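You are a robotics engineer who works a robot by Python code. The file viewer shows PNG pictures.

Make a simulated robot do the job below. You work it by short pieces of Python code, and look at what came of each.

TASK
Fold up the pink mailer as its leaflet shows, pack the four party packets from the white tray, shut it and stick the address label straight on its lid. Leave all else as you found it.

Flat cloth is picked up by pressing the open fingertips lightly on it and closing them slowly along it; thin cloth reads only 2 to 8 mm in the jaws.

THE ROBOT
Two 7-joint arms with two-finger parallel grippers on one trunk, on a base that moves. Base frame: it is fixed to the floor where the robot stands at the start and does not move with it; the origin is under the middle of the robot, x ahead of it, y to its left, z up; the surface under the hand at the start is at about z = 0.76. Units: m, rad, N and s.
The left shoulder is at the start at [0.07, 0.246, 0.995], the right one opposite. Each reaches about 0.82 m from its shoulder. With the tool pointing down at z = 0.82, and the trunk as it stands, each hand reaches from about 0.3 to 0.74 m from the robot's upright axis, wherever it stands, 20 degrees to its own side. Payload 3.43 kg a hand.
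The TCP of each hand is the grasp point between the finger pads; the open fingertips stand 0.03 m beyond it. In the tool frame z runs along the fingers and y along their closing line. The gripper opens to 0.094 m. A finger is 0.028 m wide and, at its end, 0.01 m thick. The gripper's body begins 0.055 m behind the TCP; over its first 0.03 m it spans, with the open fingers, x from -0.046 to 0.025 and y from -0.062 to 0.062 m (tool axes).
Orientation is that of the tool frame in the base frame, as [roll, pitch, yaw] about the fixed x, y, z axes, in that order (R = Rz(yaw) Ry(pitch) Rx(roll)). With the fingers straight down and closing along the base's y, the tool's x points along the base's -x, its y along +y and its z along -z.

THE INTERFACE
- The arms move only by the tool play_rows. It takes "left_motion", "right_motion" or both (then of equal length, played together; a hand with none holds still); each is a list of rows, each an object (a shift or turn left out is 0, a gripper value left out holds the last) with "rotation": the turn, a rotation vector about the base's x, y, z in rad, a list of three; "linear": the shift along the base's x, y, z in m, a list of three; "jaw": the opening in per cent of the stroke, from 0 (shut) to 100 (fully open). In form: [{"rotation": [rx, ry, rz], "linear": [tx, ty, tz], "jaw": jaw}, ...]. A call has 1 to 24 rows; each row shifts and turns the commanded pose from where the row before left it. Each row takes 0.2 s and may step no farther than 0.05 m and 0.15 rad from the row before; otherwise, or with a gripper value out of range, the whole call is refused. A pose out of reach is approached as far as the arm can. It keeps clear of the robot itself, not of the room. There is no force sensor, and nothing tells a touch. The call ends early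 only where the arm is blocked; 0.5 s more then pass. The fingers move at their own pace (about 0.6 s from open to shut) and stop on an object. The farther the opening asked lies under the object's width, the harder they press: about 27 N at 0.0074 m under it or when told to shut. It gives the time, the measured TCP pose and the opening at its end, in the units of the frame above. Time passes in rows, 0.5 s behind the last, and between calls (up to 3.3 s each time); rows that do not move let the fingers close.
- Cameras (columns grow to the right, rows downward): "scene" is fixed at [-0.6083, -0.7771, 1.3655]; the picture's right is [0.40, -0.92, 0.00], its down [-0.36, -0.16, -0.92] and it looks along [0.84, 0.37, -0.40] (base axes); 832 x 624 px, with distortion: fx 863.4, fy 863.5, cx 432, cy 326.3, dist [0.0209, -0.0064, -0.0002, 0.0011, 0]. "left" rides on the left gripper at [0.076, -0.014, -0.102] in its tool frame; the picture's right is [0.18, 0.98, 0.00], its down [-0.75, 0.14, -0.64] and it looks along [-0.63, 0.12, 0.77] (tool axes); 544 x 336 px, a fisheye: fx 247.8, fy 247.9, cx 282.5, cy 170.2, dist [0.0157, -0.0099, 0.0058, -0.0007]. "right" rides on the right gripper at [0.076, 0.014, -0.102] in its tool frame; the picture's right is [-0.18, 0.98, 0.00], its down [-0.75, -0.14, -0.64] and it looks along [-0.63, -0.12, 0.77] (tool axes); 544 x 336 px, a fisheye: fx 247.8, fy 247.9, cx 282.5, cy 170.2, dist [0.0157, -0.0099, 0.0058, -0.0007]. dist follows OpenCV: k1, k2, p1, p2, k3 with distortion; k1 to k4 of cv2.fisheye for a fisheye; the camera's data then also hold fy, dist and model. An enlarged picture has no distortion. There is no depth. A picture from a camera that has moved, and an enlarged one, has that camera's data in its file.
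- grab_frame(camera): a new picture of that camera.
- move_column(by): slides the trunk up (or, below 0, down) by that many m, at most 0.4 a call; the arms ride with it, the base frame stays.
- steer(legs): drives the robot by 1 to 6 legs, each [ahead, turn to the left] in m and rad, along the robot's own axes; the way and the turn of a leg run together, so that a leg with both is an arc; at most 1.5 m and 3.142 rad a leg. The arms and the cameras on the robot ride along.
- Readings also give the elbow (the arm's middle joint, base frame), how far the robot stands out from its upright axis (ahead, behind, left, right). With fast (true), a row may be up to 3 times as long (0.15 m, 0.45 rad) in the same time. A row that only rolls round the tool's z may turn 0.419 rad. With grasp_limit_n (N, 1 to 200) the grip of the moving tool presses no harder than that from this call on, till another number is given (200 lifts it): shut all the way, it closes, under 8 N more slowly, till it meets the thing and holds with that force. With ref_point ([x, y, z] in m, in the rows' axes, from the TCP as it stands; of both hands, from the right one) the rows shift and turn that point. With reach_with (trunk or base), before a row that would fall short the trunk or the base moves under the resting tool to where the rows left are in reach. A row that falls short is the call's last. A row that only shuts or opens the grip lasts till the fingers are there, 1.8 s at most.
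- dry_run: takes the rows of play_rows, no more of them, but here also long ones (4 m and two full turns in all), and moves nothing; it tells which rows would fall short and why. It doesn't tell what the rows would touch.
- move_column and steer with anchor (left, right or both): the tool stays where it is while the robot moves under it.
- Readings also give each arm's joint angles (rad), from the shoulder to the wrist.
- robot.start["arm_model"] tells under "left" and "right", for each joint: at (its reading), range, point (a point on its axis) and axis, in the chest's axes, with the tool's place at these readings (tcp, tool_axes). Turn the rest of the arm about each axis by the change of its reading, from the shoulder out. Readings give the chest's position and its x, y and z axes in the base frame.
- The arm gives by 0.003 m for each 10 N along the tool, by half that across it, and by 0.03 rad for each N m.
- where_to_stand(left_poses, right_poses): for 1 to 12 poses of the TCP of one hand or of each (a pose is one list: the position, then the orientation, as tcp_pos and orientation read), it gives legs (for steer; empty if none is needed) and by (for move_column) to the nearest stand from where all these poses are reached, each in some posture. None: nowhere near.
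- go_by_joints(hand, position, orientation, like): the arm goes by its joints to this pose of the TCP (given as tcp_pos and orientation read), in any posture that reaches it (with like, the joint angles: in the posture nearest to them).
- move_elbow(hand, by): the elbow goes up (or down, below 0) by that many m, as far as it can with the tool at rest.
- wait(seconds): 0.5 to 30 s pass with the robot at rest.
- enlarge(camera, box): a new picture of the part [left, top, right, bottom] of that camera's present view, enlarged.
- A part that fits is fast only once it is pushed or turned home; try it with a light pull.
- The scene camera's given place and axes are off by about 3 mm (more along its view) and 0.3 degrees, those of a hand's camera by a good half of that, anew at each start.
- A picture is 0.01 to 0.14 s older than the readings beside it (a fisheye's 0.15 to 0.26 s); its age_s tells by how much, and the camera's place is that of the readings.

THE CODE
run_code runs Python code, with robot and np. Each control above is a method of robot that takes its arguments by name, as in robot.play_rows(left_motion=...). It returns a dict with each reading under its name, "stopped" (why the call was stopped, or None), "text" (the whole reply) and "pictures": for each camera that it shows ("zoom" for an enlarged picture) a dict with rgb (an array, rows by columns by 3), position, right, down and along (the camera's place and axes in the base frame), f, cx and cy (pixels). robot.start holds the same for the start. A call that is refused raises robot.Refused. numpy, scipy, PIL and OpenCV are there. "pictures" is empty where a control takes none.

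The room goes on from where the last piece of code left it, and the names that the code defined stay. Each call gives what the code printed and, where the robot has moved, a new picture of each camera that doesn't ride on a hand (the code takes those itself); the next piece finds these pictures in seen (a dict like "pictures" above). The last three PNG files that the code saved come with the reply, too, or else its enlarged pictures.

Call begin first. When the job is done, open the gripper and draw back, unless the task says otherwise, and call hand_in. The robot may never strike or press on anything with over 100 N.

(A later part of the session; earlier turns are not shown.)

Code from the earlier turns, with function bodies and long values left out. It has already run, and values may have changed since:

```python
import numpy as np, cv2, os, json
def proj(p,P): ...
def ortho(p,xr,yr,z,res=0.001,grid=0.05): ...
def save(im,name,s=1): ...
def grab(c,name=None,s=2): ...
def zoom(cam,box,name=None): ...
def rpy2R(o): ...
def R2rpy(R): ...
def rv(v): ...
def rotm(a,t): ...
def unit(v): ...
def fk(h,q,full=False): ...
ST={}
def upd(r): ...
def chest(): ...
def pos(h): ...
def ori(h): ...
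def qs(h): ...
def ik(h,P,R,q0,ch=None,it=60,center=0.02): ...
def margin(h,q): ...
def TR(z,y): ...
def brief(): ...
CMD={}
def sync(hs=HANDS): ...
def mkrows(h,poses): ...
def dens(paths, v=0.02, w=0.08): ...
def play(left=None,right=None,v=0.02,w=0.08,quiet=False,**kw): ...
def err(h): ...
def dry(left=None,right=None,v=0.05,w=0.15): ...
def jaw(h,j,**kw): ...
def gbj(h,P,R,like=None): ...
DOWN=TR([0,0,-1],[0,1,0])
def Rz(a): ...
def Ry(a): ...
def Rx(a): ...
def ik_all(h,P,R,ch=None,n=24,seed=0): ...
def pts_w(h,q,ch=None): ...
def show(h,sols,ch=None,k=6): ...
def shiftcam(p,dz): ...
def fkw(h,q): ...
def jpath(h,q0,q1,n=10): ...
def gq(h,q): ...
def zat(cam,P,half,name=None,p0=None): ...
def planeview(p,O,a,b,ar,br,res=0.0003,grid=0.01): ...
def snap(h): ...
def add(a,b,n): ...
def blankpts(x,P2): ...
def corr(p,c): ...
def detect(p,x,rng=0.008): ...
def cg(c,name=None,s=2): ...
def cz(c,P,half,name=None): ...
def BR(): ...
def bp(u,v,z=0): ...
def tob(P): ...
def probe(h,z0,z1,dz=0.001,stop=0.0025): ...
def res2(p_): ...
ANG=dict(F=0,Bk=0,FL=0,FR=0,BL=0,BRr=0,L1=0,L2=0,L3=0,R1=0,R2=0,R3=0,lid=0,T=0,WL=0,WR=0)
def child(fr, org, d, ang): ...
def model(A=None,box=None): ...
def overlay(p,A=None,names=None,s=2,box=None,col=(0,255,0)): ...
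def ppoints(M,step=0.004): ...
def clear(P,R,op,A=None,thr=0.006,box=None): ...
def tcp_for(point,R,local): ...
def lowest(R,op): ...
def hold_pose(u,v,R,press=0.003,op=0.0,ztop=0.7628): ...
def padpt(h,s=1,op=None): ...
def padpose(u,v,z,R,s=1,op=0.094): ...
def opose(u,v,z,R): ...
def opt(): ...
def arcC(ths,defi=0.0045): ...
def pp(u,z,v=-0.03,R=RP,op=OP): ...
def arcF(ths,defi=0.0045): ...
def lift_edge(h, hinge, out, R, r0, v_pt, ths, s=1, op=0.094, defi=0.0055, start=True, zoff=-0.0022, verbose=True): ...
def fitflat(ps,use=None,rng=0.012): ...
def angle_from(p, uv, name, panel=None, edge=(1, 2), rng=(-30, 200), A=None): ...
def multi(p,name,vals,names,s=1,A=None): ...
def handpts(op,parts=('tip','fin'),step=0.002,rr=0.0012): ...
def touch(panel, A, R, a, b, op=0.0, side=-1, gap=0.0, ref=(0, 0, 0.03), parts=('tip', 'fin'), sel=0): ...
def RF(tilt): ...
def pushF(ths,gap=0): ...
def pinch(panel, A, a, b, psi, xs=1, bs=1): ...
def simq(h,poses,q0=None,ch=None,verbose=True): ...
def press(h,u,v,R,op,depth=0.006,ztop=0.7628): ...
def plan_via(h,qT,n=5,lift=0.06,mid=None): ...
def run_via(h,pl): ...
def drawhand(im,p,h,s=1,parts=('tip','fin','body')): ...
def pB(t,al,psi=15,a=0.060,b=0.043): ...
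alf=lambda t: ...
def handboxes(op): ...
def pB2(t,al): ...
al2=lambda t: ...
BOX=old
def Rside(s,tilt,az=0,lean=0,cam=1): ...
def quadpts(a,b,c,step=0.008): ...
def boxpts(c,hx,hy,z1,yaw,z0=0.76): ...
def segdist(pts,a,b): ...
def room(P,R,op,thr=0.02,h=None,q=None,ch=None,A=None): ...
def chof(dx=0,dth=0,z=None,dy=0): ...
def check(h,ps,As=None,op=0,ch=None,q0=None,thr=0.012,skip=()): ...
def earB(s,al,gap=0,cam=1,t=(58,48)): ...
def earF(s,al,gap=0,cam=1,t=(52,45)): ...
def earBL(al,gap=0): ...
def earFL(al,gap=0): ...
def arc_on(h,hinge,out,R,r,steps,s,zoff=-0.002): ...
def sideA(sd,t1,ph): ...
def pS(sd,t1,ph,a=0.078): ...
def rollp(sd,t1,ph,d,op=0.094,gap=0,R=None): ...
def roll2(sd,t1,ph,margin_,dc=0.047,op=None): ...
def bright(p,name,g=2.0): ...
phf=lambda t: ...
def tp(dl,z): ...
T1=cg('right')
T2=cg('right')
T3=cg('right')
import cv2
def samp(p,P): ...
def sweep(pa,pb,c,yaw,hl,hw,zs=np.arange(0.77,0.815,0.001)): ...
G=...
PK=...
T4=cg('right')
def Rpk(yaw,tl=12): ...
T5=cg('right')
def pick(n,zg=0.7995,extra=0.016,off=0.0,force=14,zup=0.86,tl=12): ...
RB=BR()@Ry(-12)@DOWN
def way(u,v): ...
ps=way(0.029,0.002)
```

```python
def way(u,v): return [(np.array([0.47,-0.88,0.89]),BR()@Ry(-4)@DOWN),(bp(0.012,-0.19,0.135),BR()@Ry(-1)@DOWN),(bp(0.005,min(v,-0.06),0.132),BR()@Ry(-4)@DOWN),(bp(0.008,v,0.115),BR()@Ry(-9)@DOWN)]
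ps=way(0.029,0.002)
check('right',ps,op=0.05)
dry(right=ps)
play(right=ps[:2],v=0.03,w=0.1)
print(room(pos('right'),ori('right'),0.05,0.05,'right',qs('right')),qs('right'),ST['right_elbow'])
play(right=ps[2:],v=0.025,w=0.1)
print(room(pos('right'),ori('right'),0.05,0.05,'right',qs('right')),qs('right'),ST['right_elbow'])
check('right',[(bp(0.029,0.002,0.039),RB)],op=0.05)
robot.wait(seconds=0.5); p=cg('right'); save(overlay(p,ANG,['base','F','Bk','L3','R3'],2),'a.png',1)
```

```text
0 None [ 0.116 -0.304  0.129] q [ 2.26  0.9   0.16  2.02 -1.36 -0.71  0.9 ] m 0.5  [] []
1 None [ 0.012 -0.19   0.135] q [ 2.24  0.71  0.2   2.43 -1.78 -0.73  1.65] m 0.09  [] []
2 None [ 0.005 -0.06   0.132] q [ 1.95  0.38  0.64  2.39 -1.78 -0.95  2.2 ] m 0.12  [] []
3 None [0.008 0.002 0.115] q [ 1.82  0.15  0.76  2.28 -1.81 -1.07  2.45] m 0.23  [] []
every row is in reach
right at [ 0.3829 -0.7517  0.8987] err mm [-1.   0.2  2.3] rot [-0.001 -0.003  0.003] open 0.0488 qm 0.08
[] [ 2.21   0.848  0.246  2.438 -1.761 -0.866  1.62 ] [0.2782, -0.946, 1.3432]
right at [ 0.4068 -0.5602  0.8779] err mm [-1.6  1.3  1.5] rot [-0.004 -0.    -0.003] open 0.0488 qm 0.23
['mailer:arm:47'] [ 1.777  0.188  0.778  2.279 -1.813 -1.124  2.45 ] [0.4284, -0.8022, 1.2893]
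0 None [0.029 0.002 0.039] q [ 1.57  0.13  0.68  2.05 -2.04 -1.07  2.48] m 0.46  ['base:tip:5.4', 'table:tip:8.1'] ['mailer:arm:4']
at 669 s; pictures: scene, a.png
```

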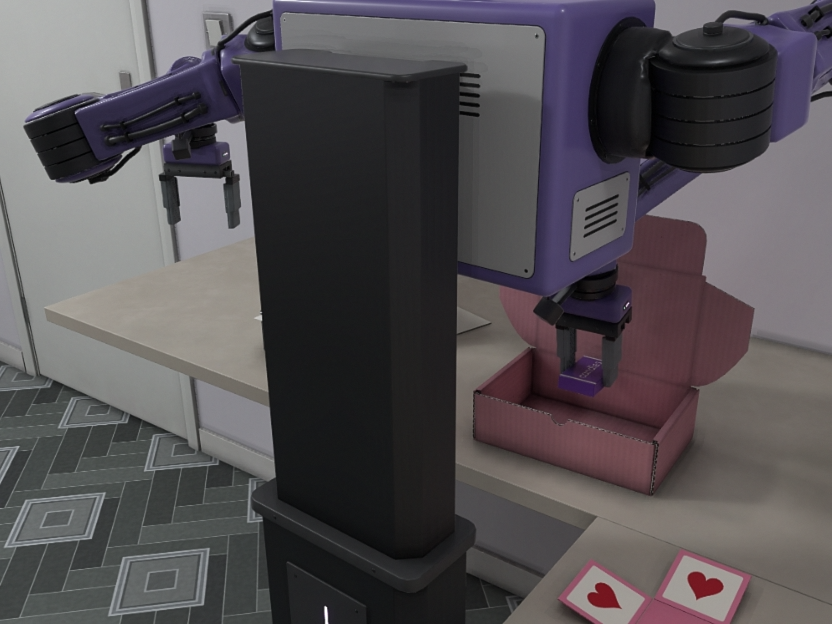

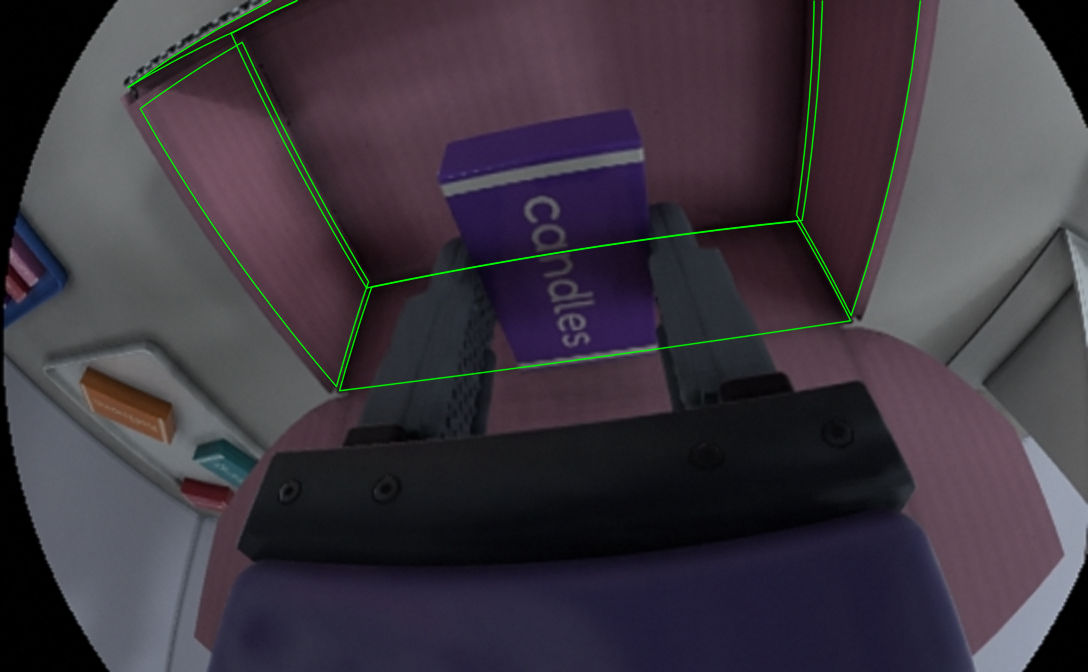

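```python
def place(n,uc,v,extra=0.006):
    k=PK[n]; R=BR()@Ry(-k['tl'])@DOWN; u=uc+k['off']-0.022*np.sin(np.radians(k['tl'])); z=k['zg']-0.7614
    play(right=[(bp(u-0.006,v,0.08),R),(bp(u,v,z+0.012),R)],v=0.015,w=0.08)
    print(room(pos('right'),ori('right'),0.05,0.03,'right',qs('right')))
    e=pos('right')-CMD['right'][0]
    play(right=[(bp(u,v,z-0.0015)-np.r_[e[:2],0]*0.7,R)],v=0.005)
    robot.wait(seconds=0.3)
    jaw('right',(k['op']+extra)/0.094*100); upd(robot.wait(seconds=0.5)); err('right')
    save(cg('right')['rgb'],'a.png',2)
    P=CMD['right'][0]
    play(right=[(P+[0,0,0.03],R)],v=0.01,quiet=True)
    play(right=[(bp(0.008,v,0.115),BR()@Ry(-9)@DOWN,100)],v=0.025)
    robot.wait(seconds=0.5); p=cg('right'); save(overlay(p,ANG,['base','F','Bk','L3','R3'],2),'b.png',1); return p
p=place('candles',0.033,0.002)
```

```text
right at [ 0.4289 -0.564   0.8132] err mm [0.3 0.5 0.9] rot [-0.005  0.002 -0.004] open 0.0488 qm 0.42
['mailer:arm:9']
right at [ 0.4284 -0.5636  0.7994] err mm [0.1 1.2 0.6] rot [-0.003  0.002 -0.004] open 0.0488 qm 0.46
Traceback (most recent call last):
  File "code113", line 14, in <module>
    p=place('candles',0.033,0.002)
  File "code113", line 7, in place
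    robot.wait(seconds=0.3)
    ~~~~~~~~~~^^^^^^^^^^^^^
Refused: 0.3 is not a number from 0.5 to 30
at 671 s; pictures: scene
```

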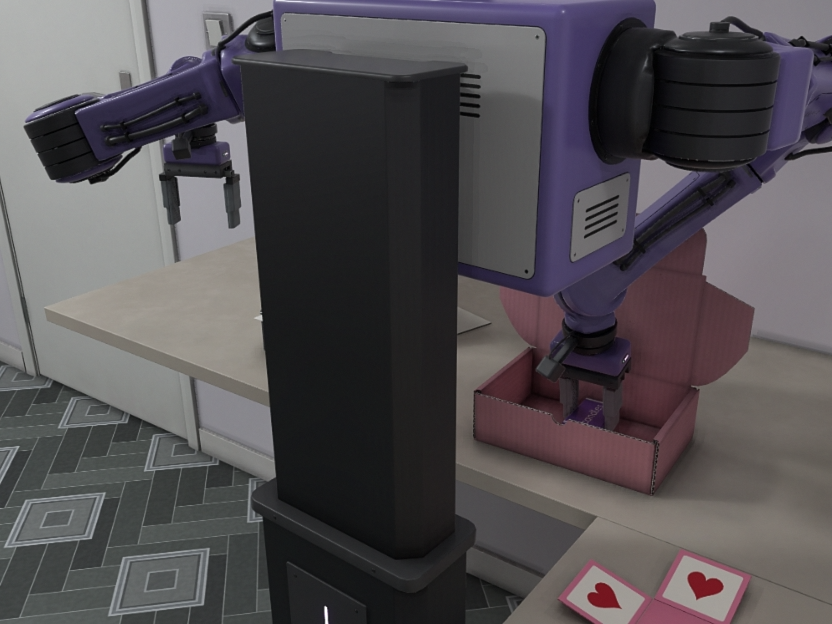

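```python
def release(n,v,extra=0.006):
    k=PK[n]
    jaw('right',(k['op']+extra)/0.094*100); upd(robot.wait(seconds=0.5)); err('right')
    save(cg('right')['rgb'],'a.png',2)
    P,R=CMD['right']
    play(right=[(P+[0,0,0.03],R)],v=0.01,quiet=True)
    play(right=[(bp(0.008,v,0.115),BR()@Ry(-9)@DOWN)],v=0.025)
    robot.wait(seconds=0.5); p=cg('right'); save(overlay(p,ANG,['base','F','Bk','L3','R3'],2),'b.png',1); return p
def lower(n,uc,v):
    k=PK[n]; R=BR()@Ry(-k['tl'])@DOWN; u=uc+k['off']-0.022*np.sin(np.radians(k['tl'])); z=k['zg']-0.7614
    play(right=[(bp(u-0.004,v,0.08),R),(bp(u,v,z+0.028),R)],v=0.015,w=0.08)
    print(room(pos('right'),ori('right'),0.05,0.03,'right',qs('right')))
    e=pos('right')-CMD['right'][0]
    play(right=[(bp(u,v,z-0.002)-np.r_[e[:2],0]*0.5,R)],v=0.006)
P,R=CMD['right']; play(right=[(P-[0,0,0.0015],R)],v=0.005)
p=release('candles',0.002)
```

```text
right at [ 0.4287 -0.5643  0.8003] err mm [0.4 0.5 3. ] rot [-0.005 -0.003 -0.002] open 0.0488 qm 0.46
right open 0.0569 None
right at [ 0.4282 -0.5637  0.7984] err mm [-0.1  1.1  1.1] rot [-0.004 -0.002 -0.003] open 0.0578 qm 0.46
right at [ 0.4072 -0.5605  0.878 ] err mm [-1.2  1.   1.6] rot [ 0.001 -0.002 -0.001] open 0.0552 qm 0.24
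at 676 s; pictures: scene, a.png, b.png
```

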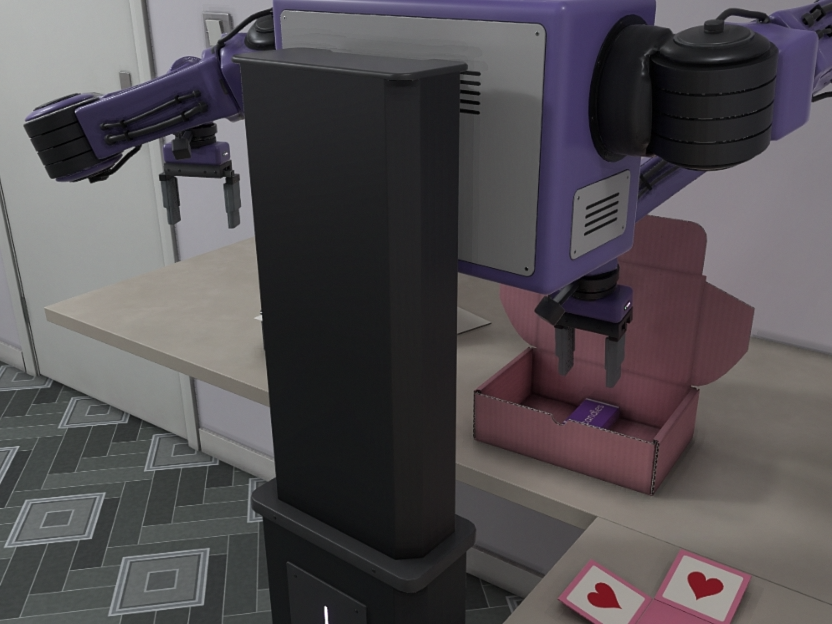

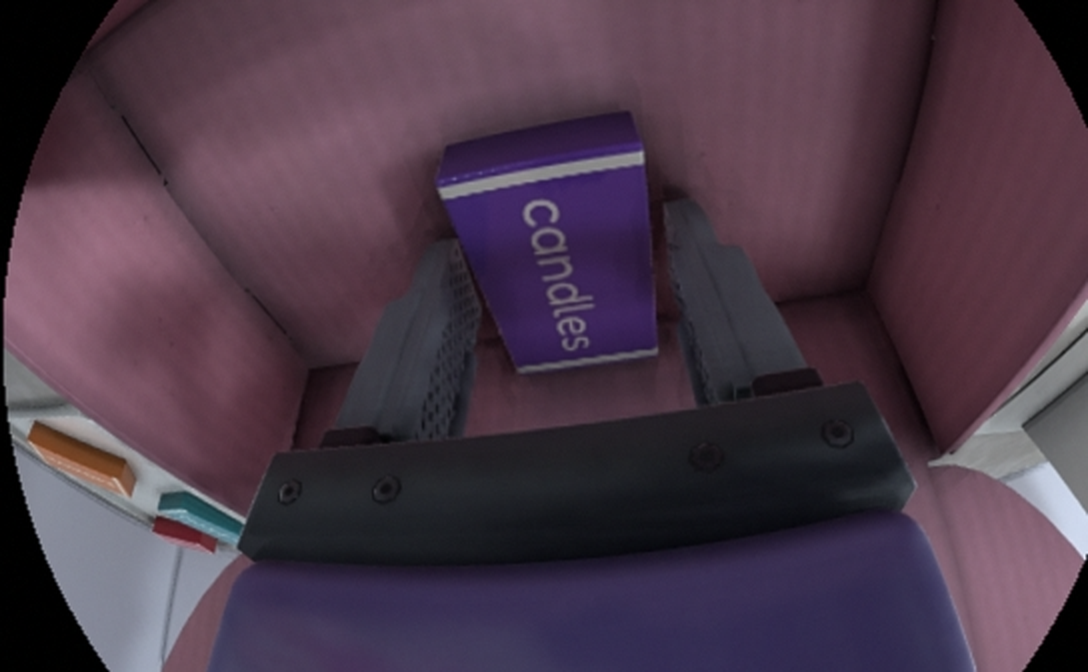

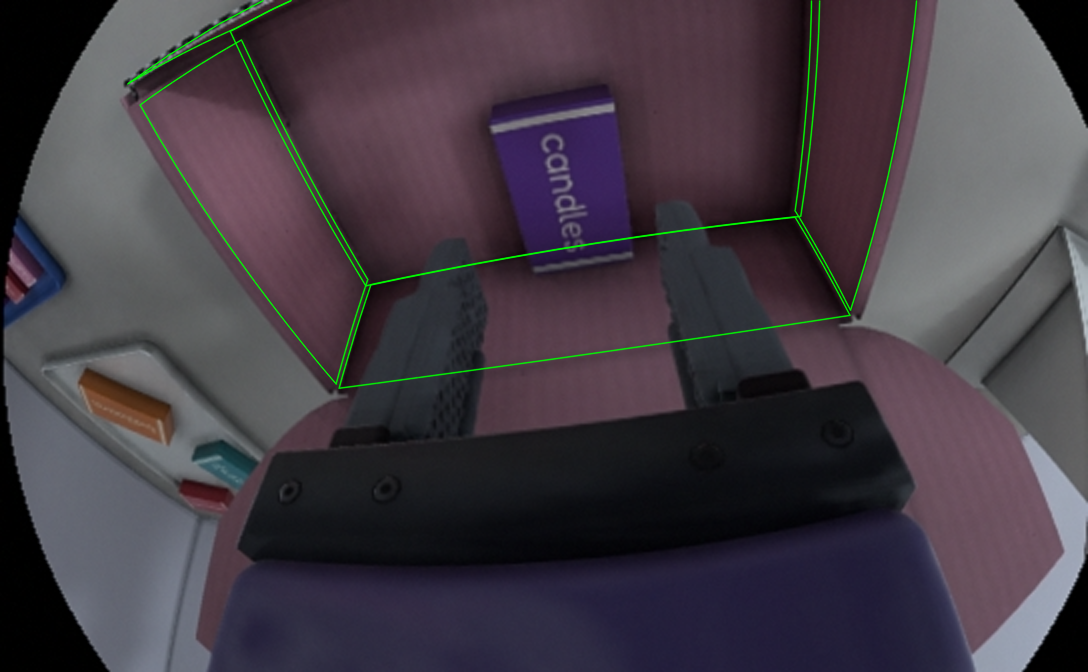

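```python
PB1=p
ps=way(0,0.002)[::-1]
play(right=[(ps[1][0],ps[1][1],90),ps[2],ps[3],(np.array([0.56,-1.03,0.88]),Rpk(-25))],v=0.035,w=0.1)
r=upd(robot.move_column(by=-0.12,anchor='right')); sync(); brief()
ps=[(np.array([0.655,-1.105,0.87]),Rpk(-30,8))]
check('right',ps,op=0.085)
```

```text
right at [ 0.5593 -1.0289  0.8828] err mm [-0.7  1.1  2.8] rot [ 0.    -0.001  0.004] open 0.0844 qm 1.03
left [0.5094 0.1181 0.8597] z [-0.    0.01 -1.  ] y [-0.23  0.97  0.01] open 0.0941 q [ 2.03  2.36  1.2   1.9  -1.22 -2.02  0.74] elb [0.18 0.04 1.04]
right [ 0.5596 -1.0291  0.8833] z [ 0.19 -0.09 -0.98] y [0.42 0.91 0.  ] open 0.0844 q [ 2.34  1.06  0.36  1.58 -1.   -1.05  0.72] elb [ 0.23 -0.97  1.21]
t 682.4 base [0.1561, -0.4418, -0.256] chest [0.1562, -0.4408, 1.128] stopped None
0 None [ 0.333 -0.499  0.109] q [ 1.68  0.64  0.71  0.52 -0.43 -1.35  0.38] m 0.49  [] []
at 682 s; pictures: scene
```

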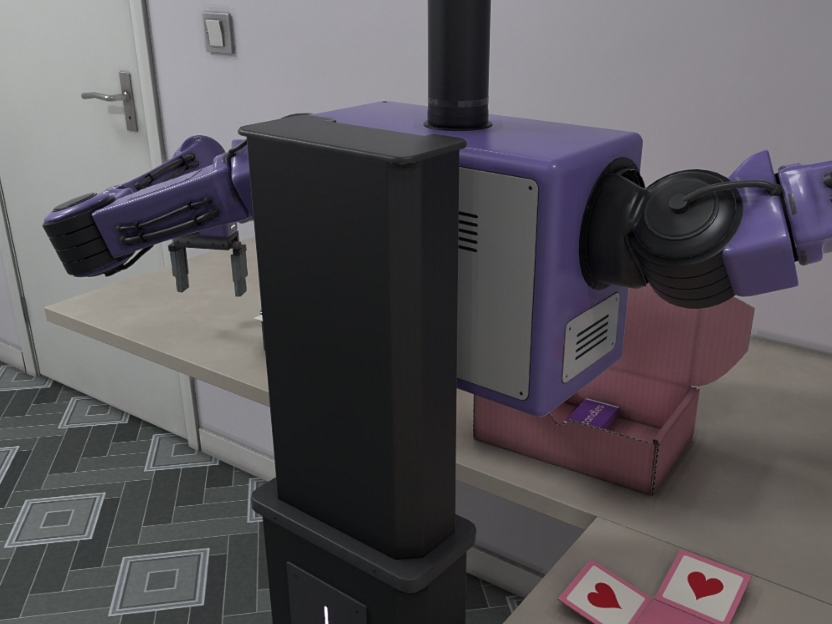

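```python
play(right=ps,v=0.025,w=0.1)
robot.wait(seconds=0.6); T6=cg('right'); Z6=cz('right',[0.65,-1.115,0.78],70,'a.png')
play(right=[(np.array([0.645,-1.095,0.86]),Rpk(-80,8))],v=0.025,w=0.12)
robot.wait(seconds=0.6); T7=cg('right'); Z7=cz('right',[0.65,-1.115,0.78],70,'b.png')
print(sweep(Z6,Z7,*G['confetti']))
save(np.hstack([np.array(ortho(p,(0.59,0.71),(-1.17,-1.05),0.787,0.00022,0.01)) for p in (Z6,Z7)]),'c.png',1)
```

```text
right at [ 0.6542 -1.1053  0.868 ] err mm [-0.8 -0.3 -2. ] rot [ 0.005  0.001 -0.001] open 0.0844 qm 0.5
right at [ 0.6443 -1.0946  0.8583] err mm [-0.7  0.4 -1.7] rot [-0.    -0.001 -0.   ] open 0.0844 qm 0.61
(np.float64(0.787), np.float64(0.8))
at 687 s; pictures: scene, a.png, b.png, c.png
```

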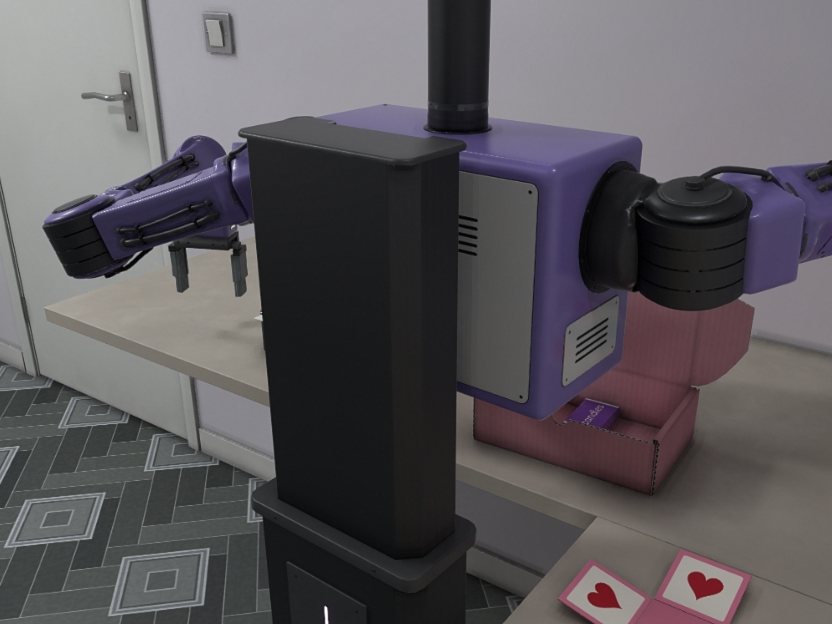

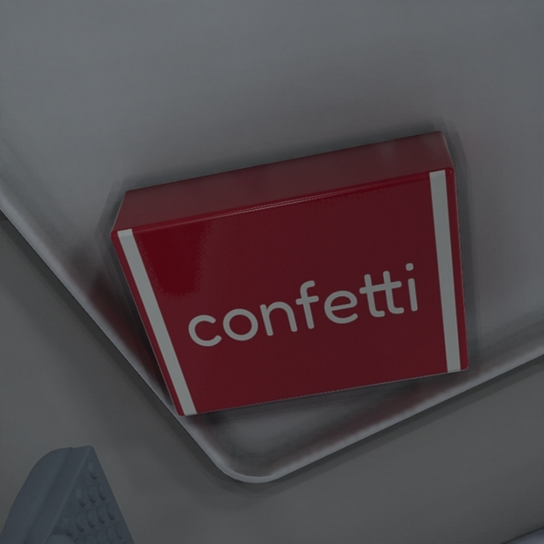

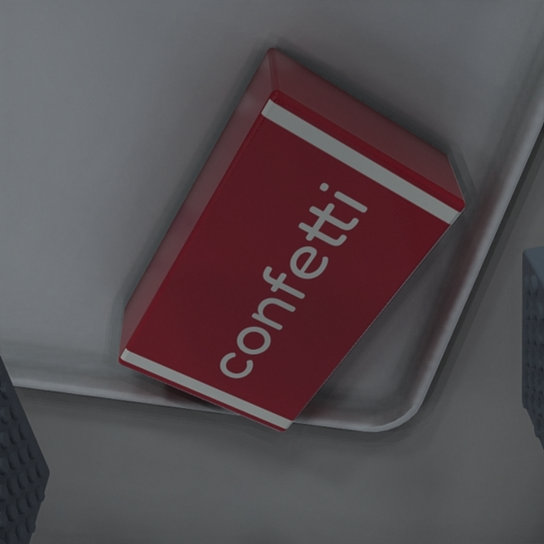

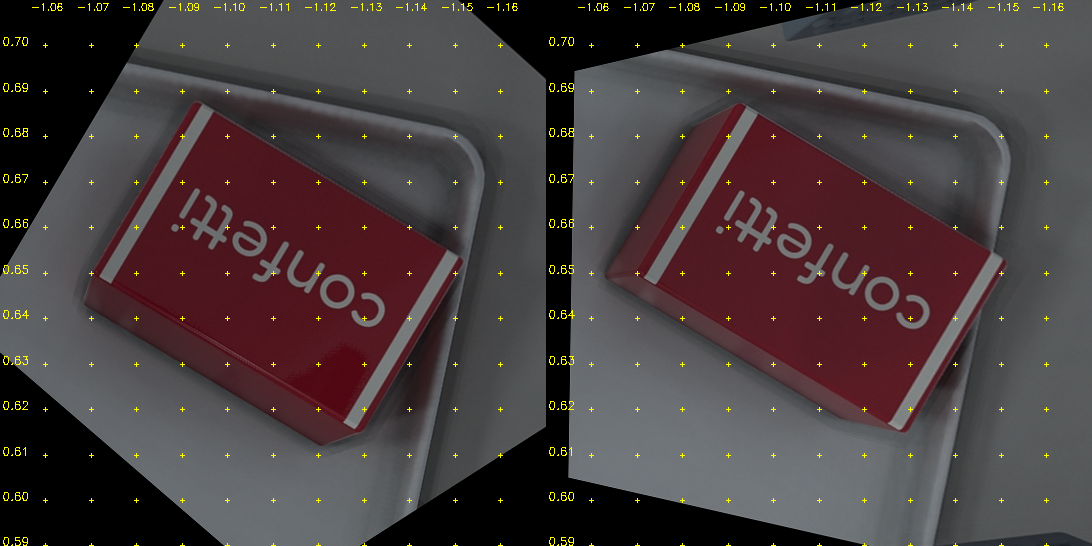

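```python
rows=[]
for z in (0.772,0.776,0.780):
    rows.append(np.hstack([np.array(ortho(p,(0.63,0.71),(-1.18,-1.11),z,0.00025,0.01)) for p in (Z6,Z7,T4)]))
save(np.vstack(rows),'c.png',1)
print(Z6['position'],Z7['position'])
```

```text
[ 0.586  -1.0485  0.9571] [ 0.6437 -1.0049  0.9466]
at 687 s; pictures: c.png
```

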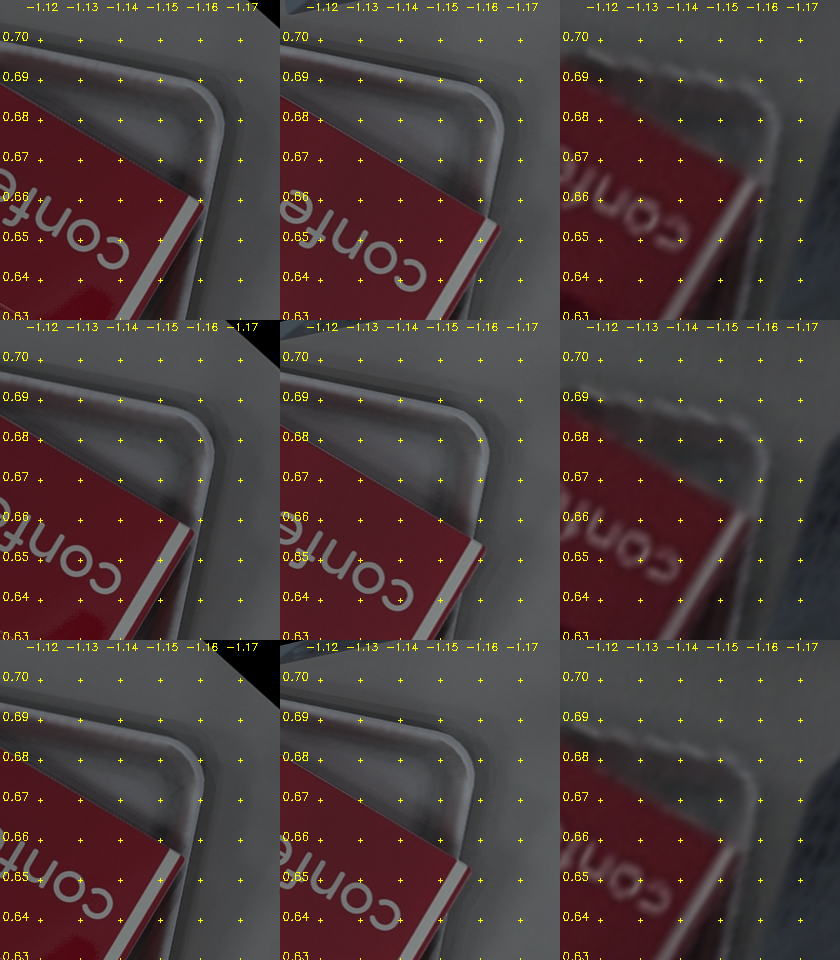

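```python
PK['confetti'].update(c=[0.6513,-1.1108],yaw=-31,l=0.044,w=0.069)
play(right=[(np.array([0.647,-1.108,0.86]),Rpk(-31,12),85)],v=0.025,w=0.12)
pick('confetti',zg=0.8065,extra=0.011)
```

```text
right at [ 0.6473 -1.1076  0.8588] err mm [ 0.3  0.4 -1.2] rot [ 0.001  0.005 -0.001] open 0.0802 qm 0.72
right at [ 0.649  -1.109   0.8396] err mm [ 1.6 -0.6 -1.9] rot [ 0.003  0.004 -0.   ] open 0.0802 qm 0.68
right at [ 0.647  -1.1084  0.8051] err mm [-0.4  0.  -1.4] rot [ 0.003  0.004 -0.   ] open 0.0802 qm 0.59
right open 0.0686 None
right at [ 0.6471 -1.1084  0.805 ] err mm [-0.3  0.  -1.5] rot [ 0.003  0.004 -0.   ] open 0.069 qm 0.59
right at [ 0.647  -1.108   0.8581] err mm [-0.4  0.4 -1.9] rot [ 0.002  0.003 -0.   ] open 0.069 qm 0.71
at 696 s; pictures: scene, a.png, b.png
```

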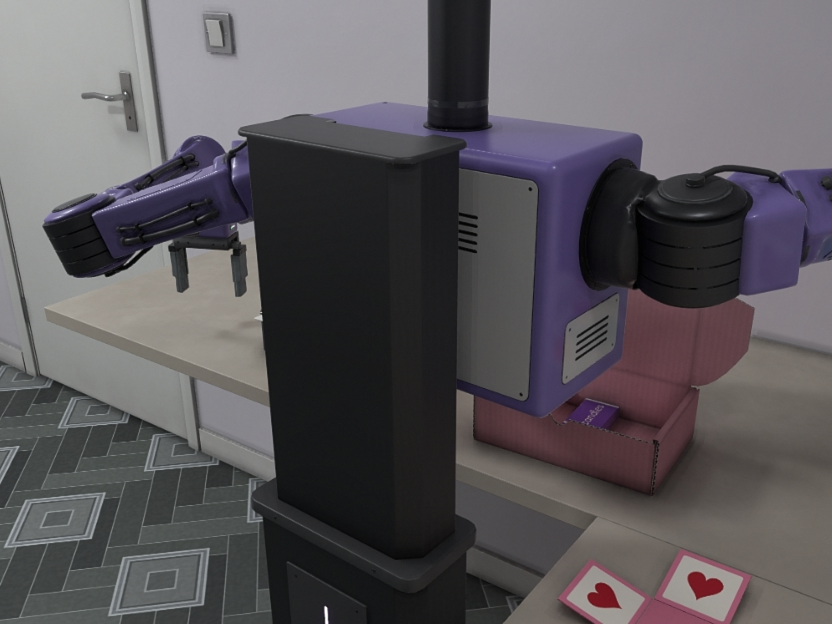

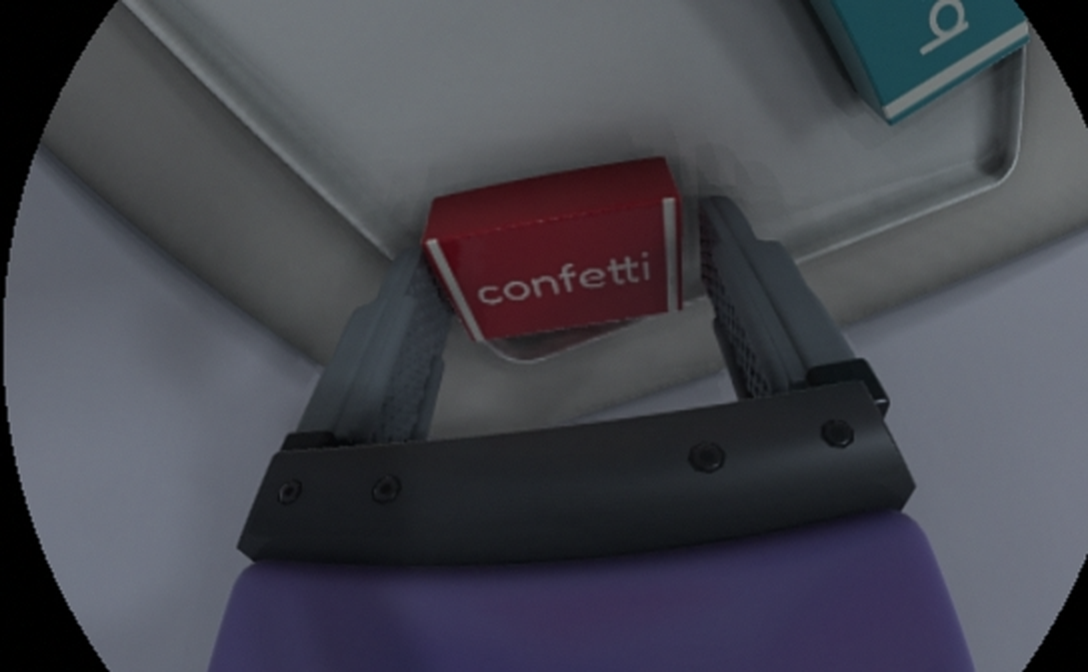

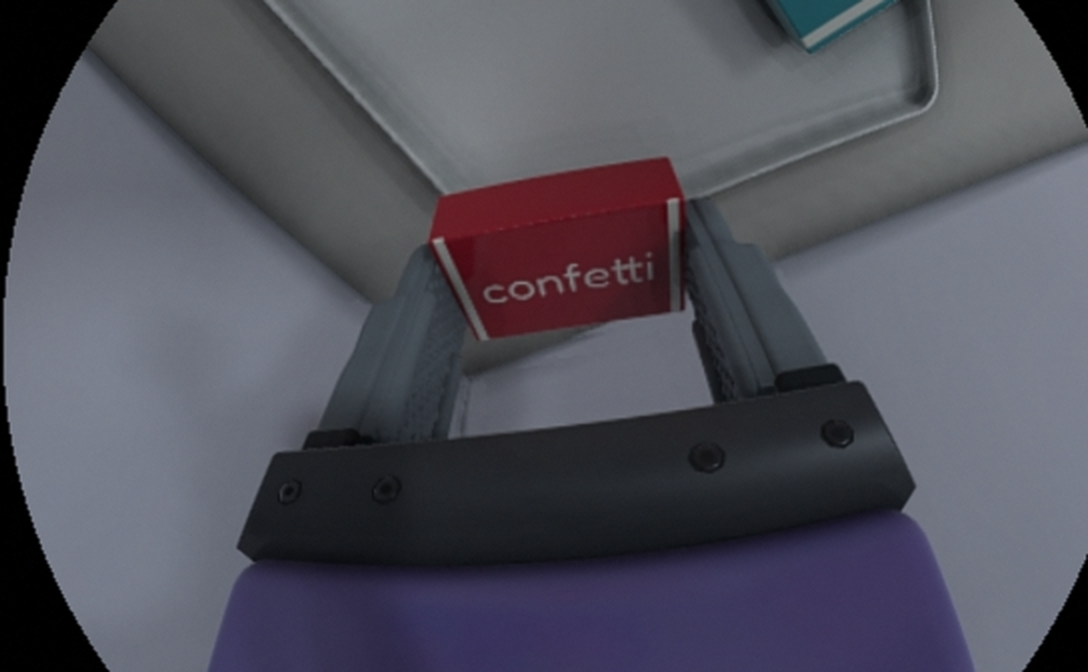

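```python
def bortho(p,z,ur=(-0.1,0.1),vr=(-0.135,0.135),res=0.0003,grid=0.02):
    U,V=np.meshgrid(np.arange(ur[1],ur[0],-res),np.arange(vr[1],vr[0],-res),indexing='ij')
    P=np.c_[U.ravel(),V.ravel(),np.full(U.size,z)]@BR().T+BOX['c']
    uv=np.array(proj(p,P)).reshape(U.shape+(2,)).astype(np.float32)
    im=cv2.remap(p['rgb'],uv[...,0],uv[...,1],cv2.INTER_LINEAR).copy()
    im=(255*(im/255.)**0.7).astype(np.uint8)
    for u in np.arange(np.ceil(ur[0]/grid)*grid,ur[1],grid):
        y=int(round((ur[1]-u)/res)); cv2.putText(im,f'{u*1000:.0f}',(0,y+4),0,0.35,(255,255,0),1)
        for v in np.arange(np.ceil(vr[0]/grid)*grid,vr[1],grid):
            x=int(round((vr[1]-v)/res)); cv2.drawMarker(im,(x,y),(255,255,0),cv2.MARKER_CROSS,4)
    for v in np.arange(np.ceil(vr[0]/grid)*grid,vr[1],grid):
        x=int(round((vr[1]-v)/res)); cv2.putText(im,f'{v*1000:.0f}',(x-10,10),0,0.35,(255,255,0),1)
    return im
save(bortho(PB1,0.0235),'c.png',1)
play(right=[(np.array([0.56,-1.03,0.88]),Rpk(-25))],v=0.03,w=0.1)
r=upd(robot.move_column(by=0.12,anchor='right')); sync(); brief()
ps=way(0,0.002)
play(right=ps,v=0.03,w=0.1)
check('right',[(bp(-0.02,0.002,0.09),RB),(bp(-0.038,0.002,0.044),RB)],op=0.069)
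```

```text
right at [ 0.5613 -1.0294  0.8788] err mm [ 1.3  0.6 -1.2] rot [ 0.001 -0.001 -0.005] open 0.069 qm 0.63
left [0.5086 0.1177 0.9794] z [-0.    0.01 -1.  ] y [-0.23  0.97  0.01] open 0.0941 q [ 2.03  2.36  1.2   1.9  -1.22 -2.02  0.74] elb [0.18 0.04 1.15]
right [ 0.5601 -1.0306  0.8771] z [ 0.19 -0.09 -0.98] y [0.43 0.9  0.  ] open 0.069 q [ 1.93  0.94  0.44  1.41 -1.05 -0.72  0.62] elb [ 0.28 -0.96  1.29]
t 699.7 base [0.1561, -0.4418, -0.256] chest [0.156, -0.4419, 1.246] stopped None
right at [ 0.4089 -0.5606  0.8783] err mm [0.5 0.9 1.9] rot [-0.002  0.001 -0.002] open 0.069 qm 0.24
0 None [-0.02   0.002  0.09 ] q [ 1.69  0.1   0.71  2.29 -1.99 -1.19  2.68] m 0.22  [] []
1 None [-0.038  0.002  0.044] q [ 1.54  0.04  0.63  2.19 -2.11 -1.21  2.76] m 0.24  ['base:tip:10.5'] []
at 704 s; pictures: scene, c.png
```

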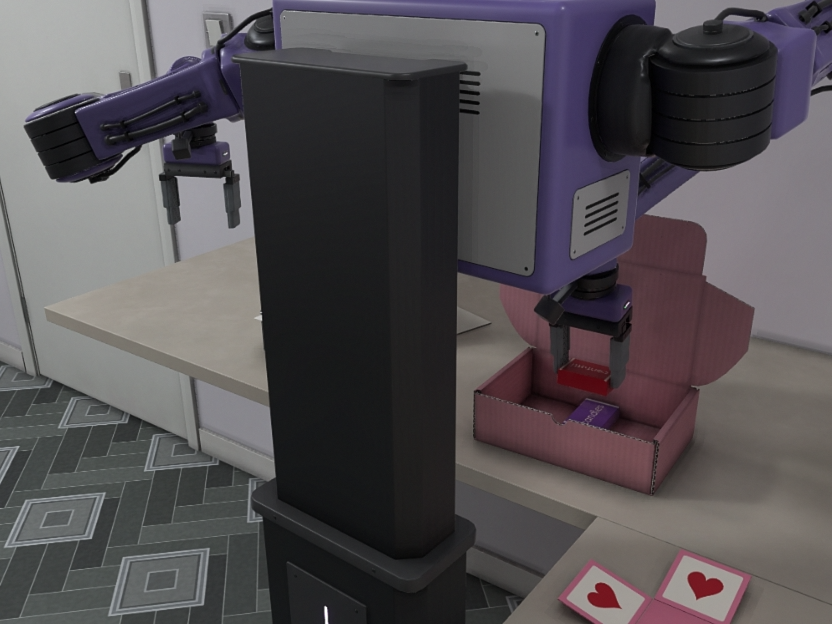

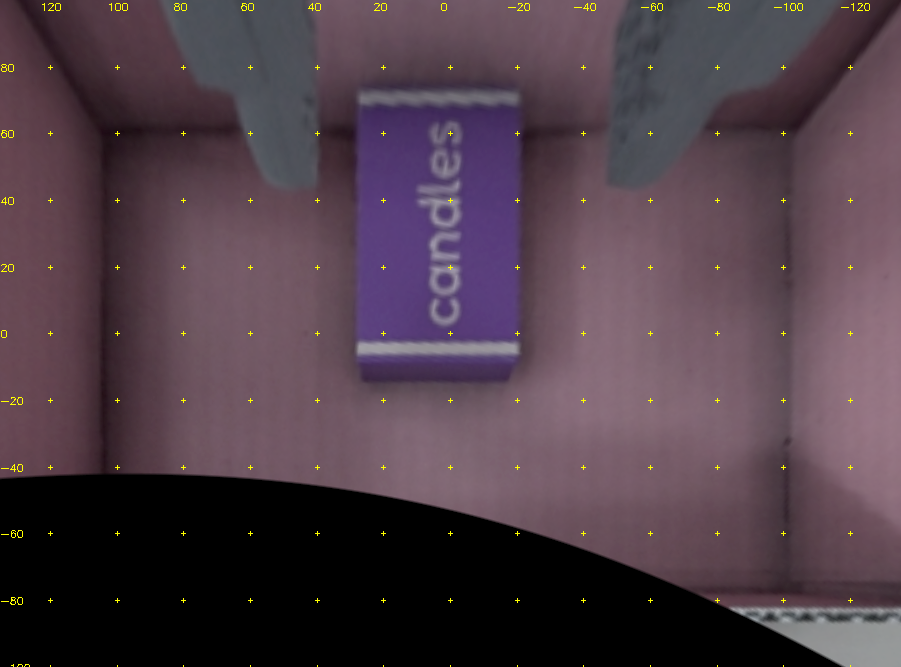

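```python
play(right=[(bp(-0.025,0.002,0.1),RB)],v=0.02)
lower('confetti',-0.0345,0.002)
P,R=CMD['right']; play(right=[(P-[0,0,0.001],R)],v=0.005)
p=release('confetti',0.002); PB2=p
save(bortho(PB2,0.0245),'c.png',1)
```

```text
right at [ 0.376  -0.5565  0.8637] err mm [0.3 0.1 2.3] rot [-0.002  0.004  0.002] open 0.069 qm 0.19
right at [ 0.3613 -0.5536  0.8336] err mm [-0.5  0.9  0.6] rot [-0.002  0.004  0.003] open 0.069 qm 0.22
[]
right at [ 0.3617 -0.5545  0.8045] err mm [-0.4  0.4  1.5] rot [-0.002  0.004  0.003] open 0.069 qm 0.25
right at [ 0.3617 -0.5544  0.8045] err mm [-0.4  0.5  2.5] rot [-0.002  0.004  0.003] open 0.069 qm 0.25
right open 0.0743 None
right at [ 0.3622 -0.5545  0.8031] err mm [0.1 0.4 1.1] rot [-0.002  0.004  0.003] open 0.0743 qm 0.25
right at [ 0.4072 -0.5614  0.8778] err mm [-1.2  0.1  1.4] rot [-0.002  0.005  0.005] open 0.0743 qm 0.24
at 712 s; pictures: scene, a.png, b.png, c.png
```

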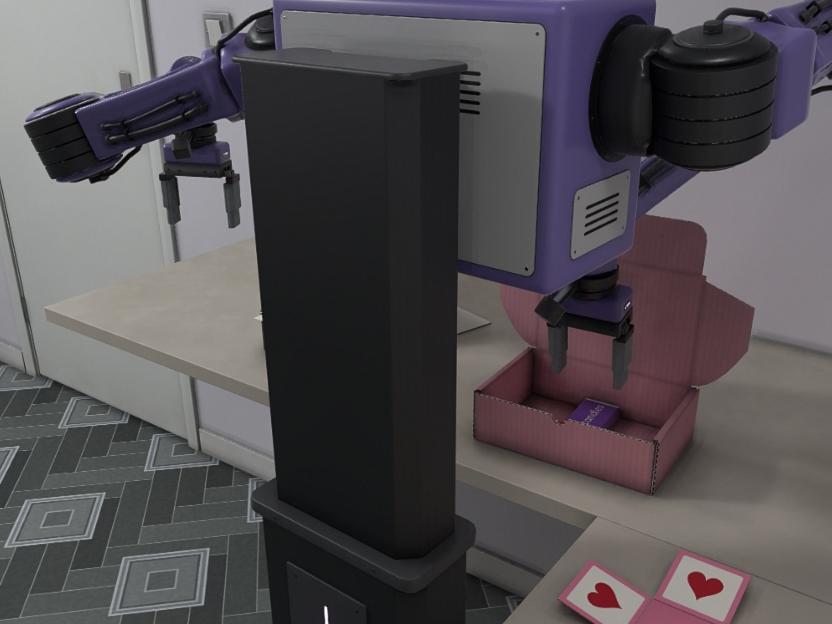

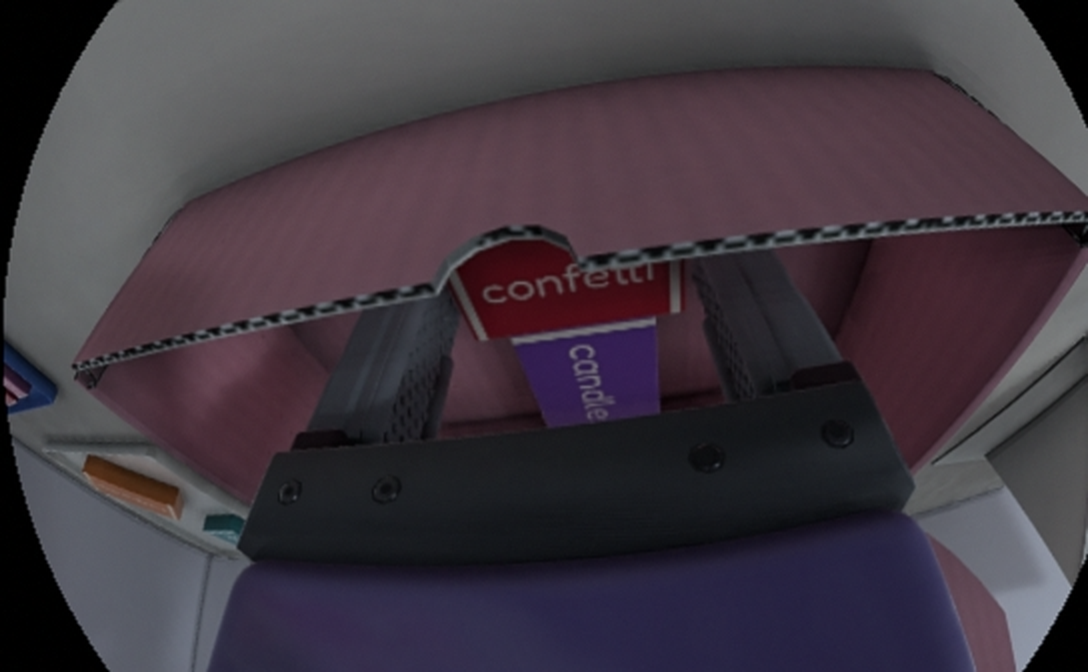

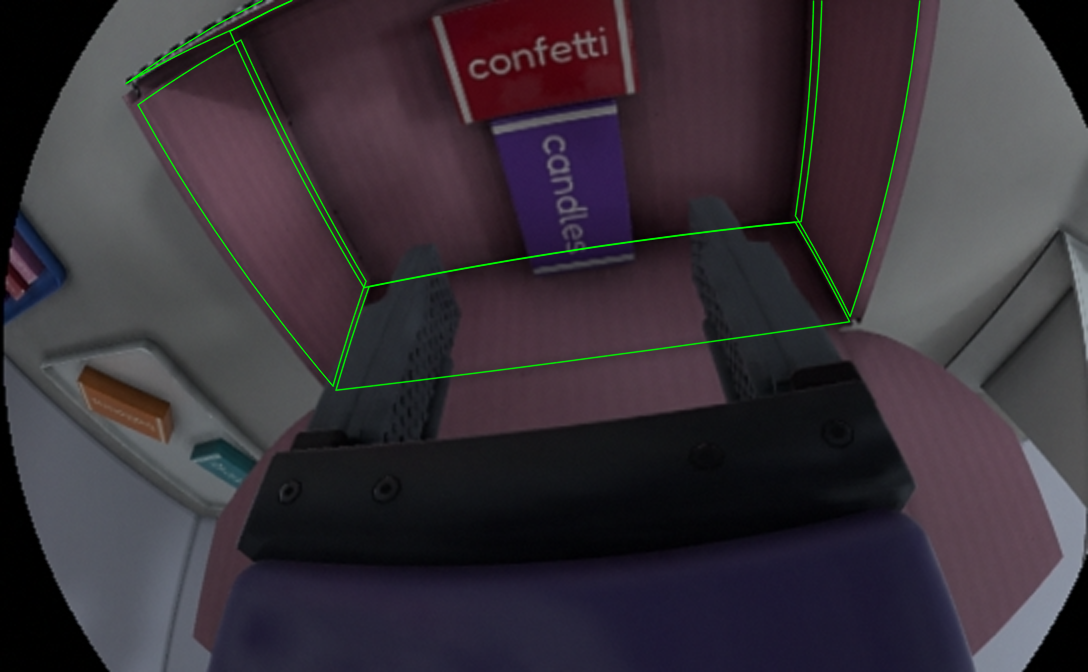

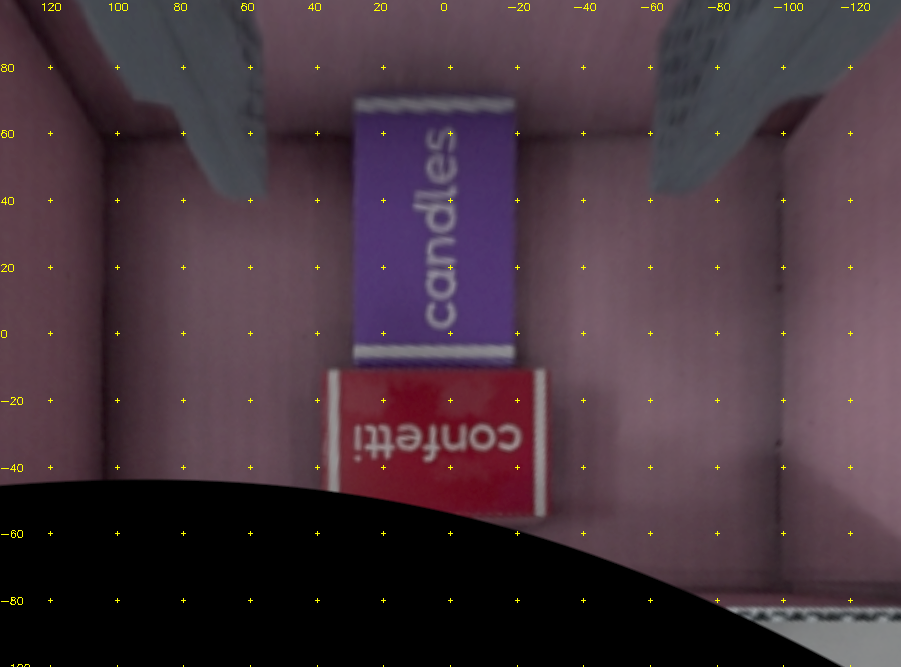

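```python
ps=way(0,0.002)[::-1]
play(right=[(ps[1][0],ps[1][1],80),ps[2],ps[3],(np.array([0.607,-0.986,0.855]),Rpk(1))],v=0.035,w=0.1)
robot.wait(seconds=0.6); T8=cg('right'); Z8=cz('right',[0.61,-0.985,0.785],85,'a.png')
print(sweep(T3,T8,*G['bunting']),sweep(T2,T8,*G['bunting']))
save(np.hstack([np.array(ortho(p,(0.54,0.68),(-1.03,-0.92),z,0.00025,0.01)) for p,z in ((Z8,0.783),(Z8,0.772))]),'c.png',1)
```

```text
right at [ 0.6056 -0.9875  0.8575] err mm [-1.4 -1.5  2.5] rot [-0.002  0.004  0.002] open 0.0743 qm 1.23
(np.float64(0.784), np.float64(0.65)) (np.float64(0.78), np.float64(0.97))
at 717 s; pictures: scene, a.png, c.png
```

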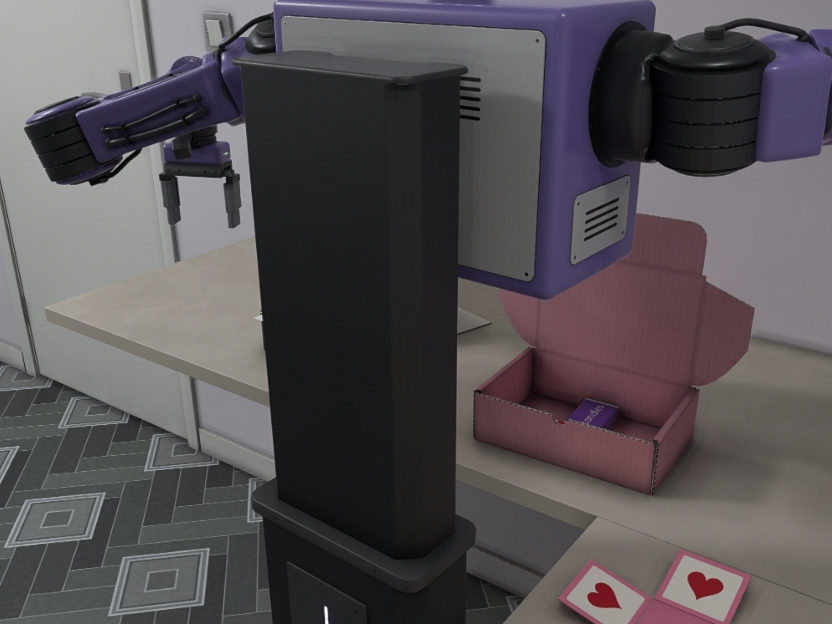

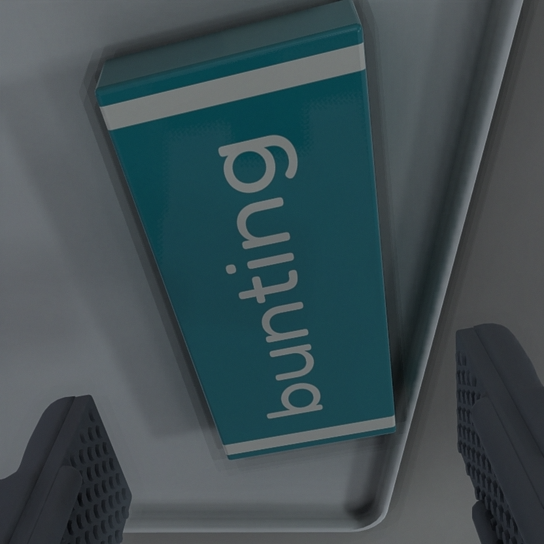

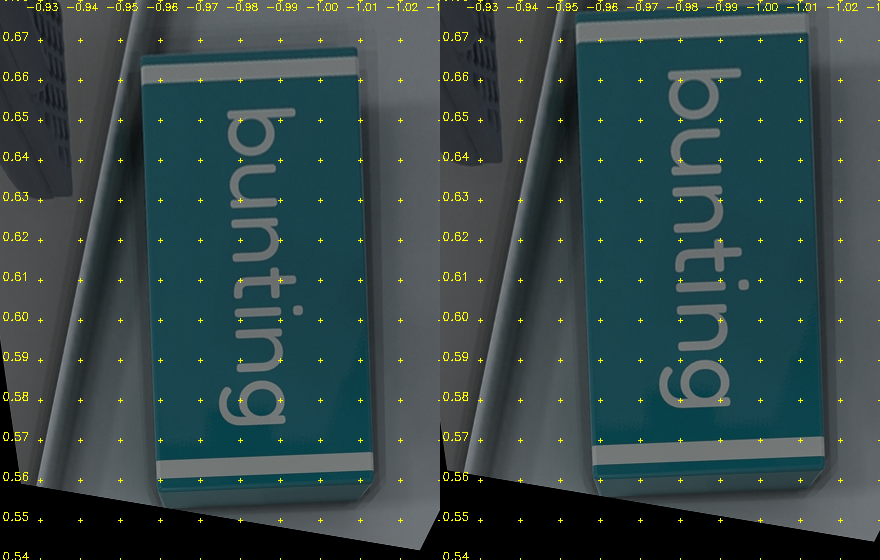

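```python
PK['bunting'].update(c=[0.613,-0.9842],yaw=2.2,l=0.108,w=0.054)
pick('bunting',zg=0.8005,extra=0.009,off=-0.006)
```

```text
right at [ 0.6017 -0.9855  0.8377] err mm [-0.7 -0.9  2.2] rot [-0.002  0.001  0.002] open 0.0629 qm 1.23
right at [ 0.6025 -0.9854  0.8019] err mm [ 0.1 -0.8  1.4] rot [-0.002  0.003  0.002] open 0.0629 qm 1.1
right open 0.0538 None
right at [ 0.6025 -0.9852  0.8019] err mm [ 0.1 -0.6  1.4] rot [-0.004  0.003  0.001] open 0.0538 qm 1.1
right at [ 0.6011 -0.9858  0.861 ] err mm [-1.3 -1.2  1. ] rot [-0.004  0.003  0.001] open 0.0538 qm 1.2
at 724 s; pictures: scene, a.png, b.png
```

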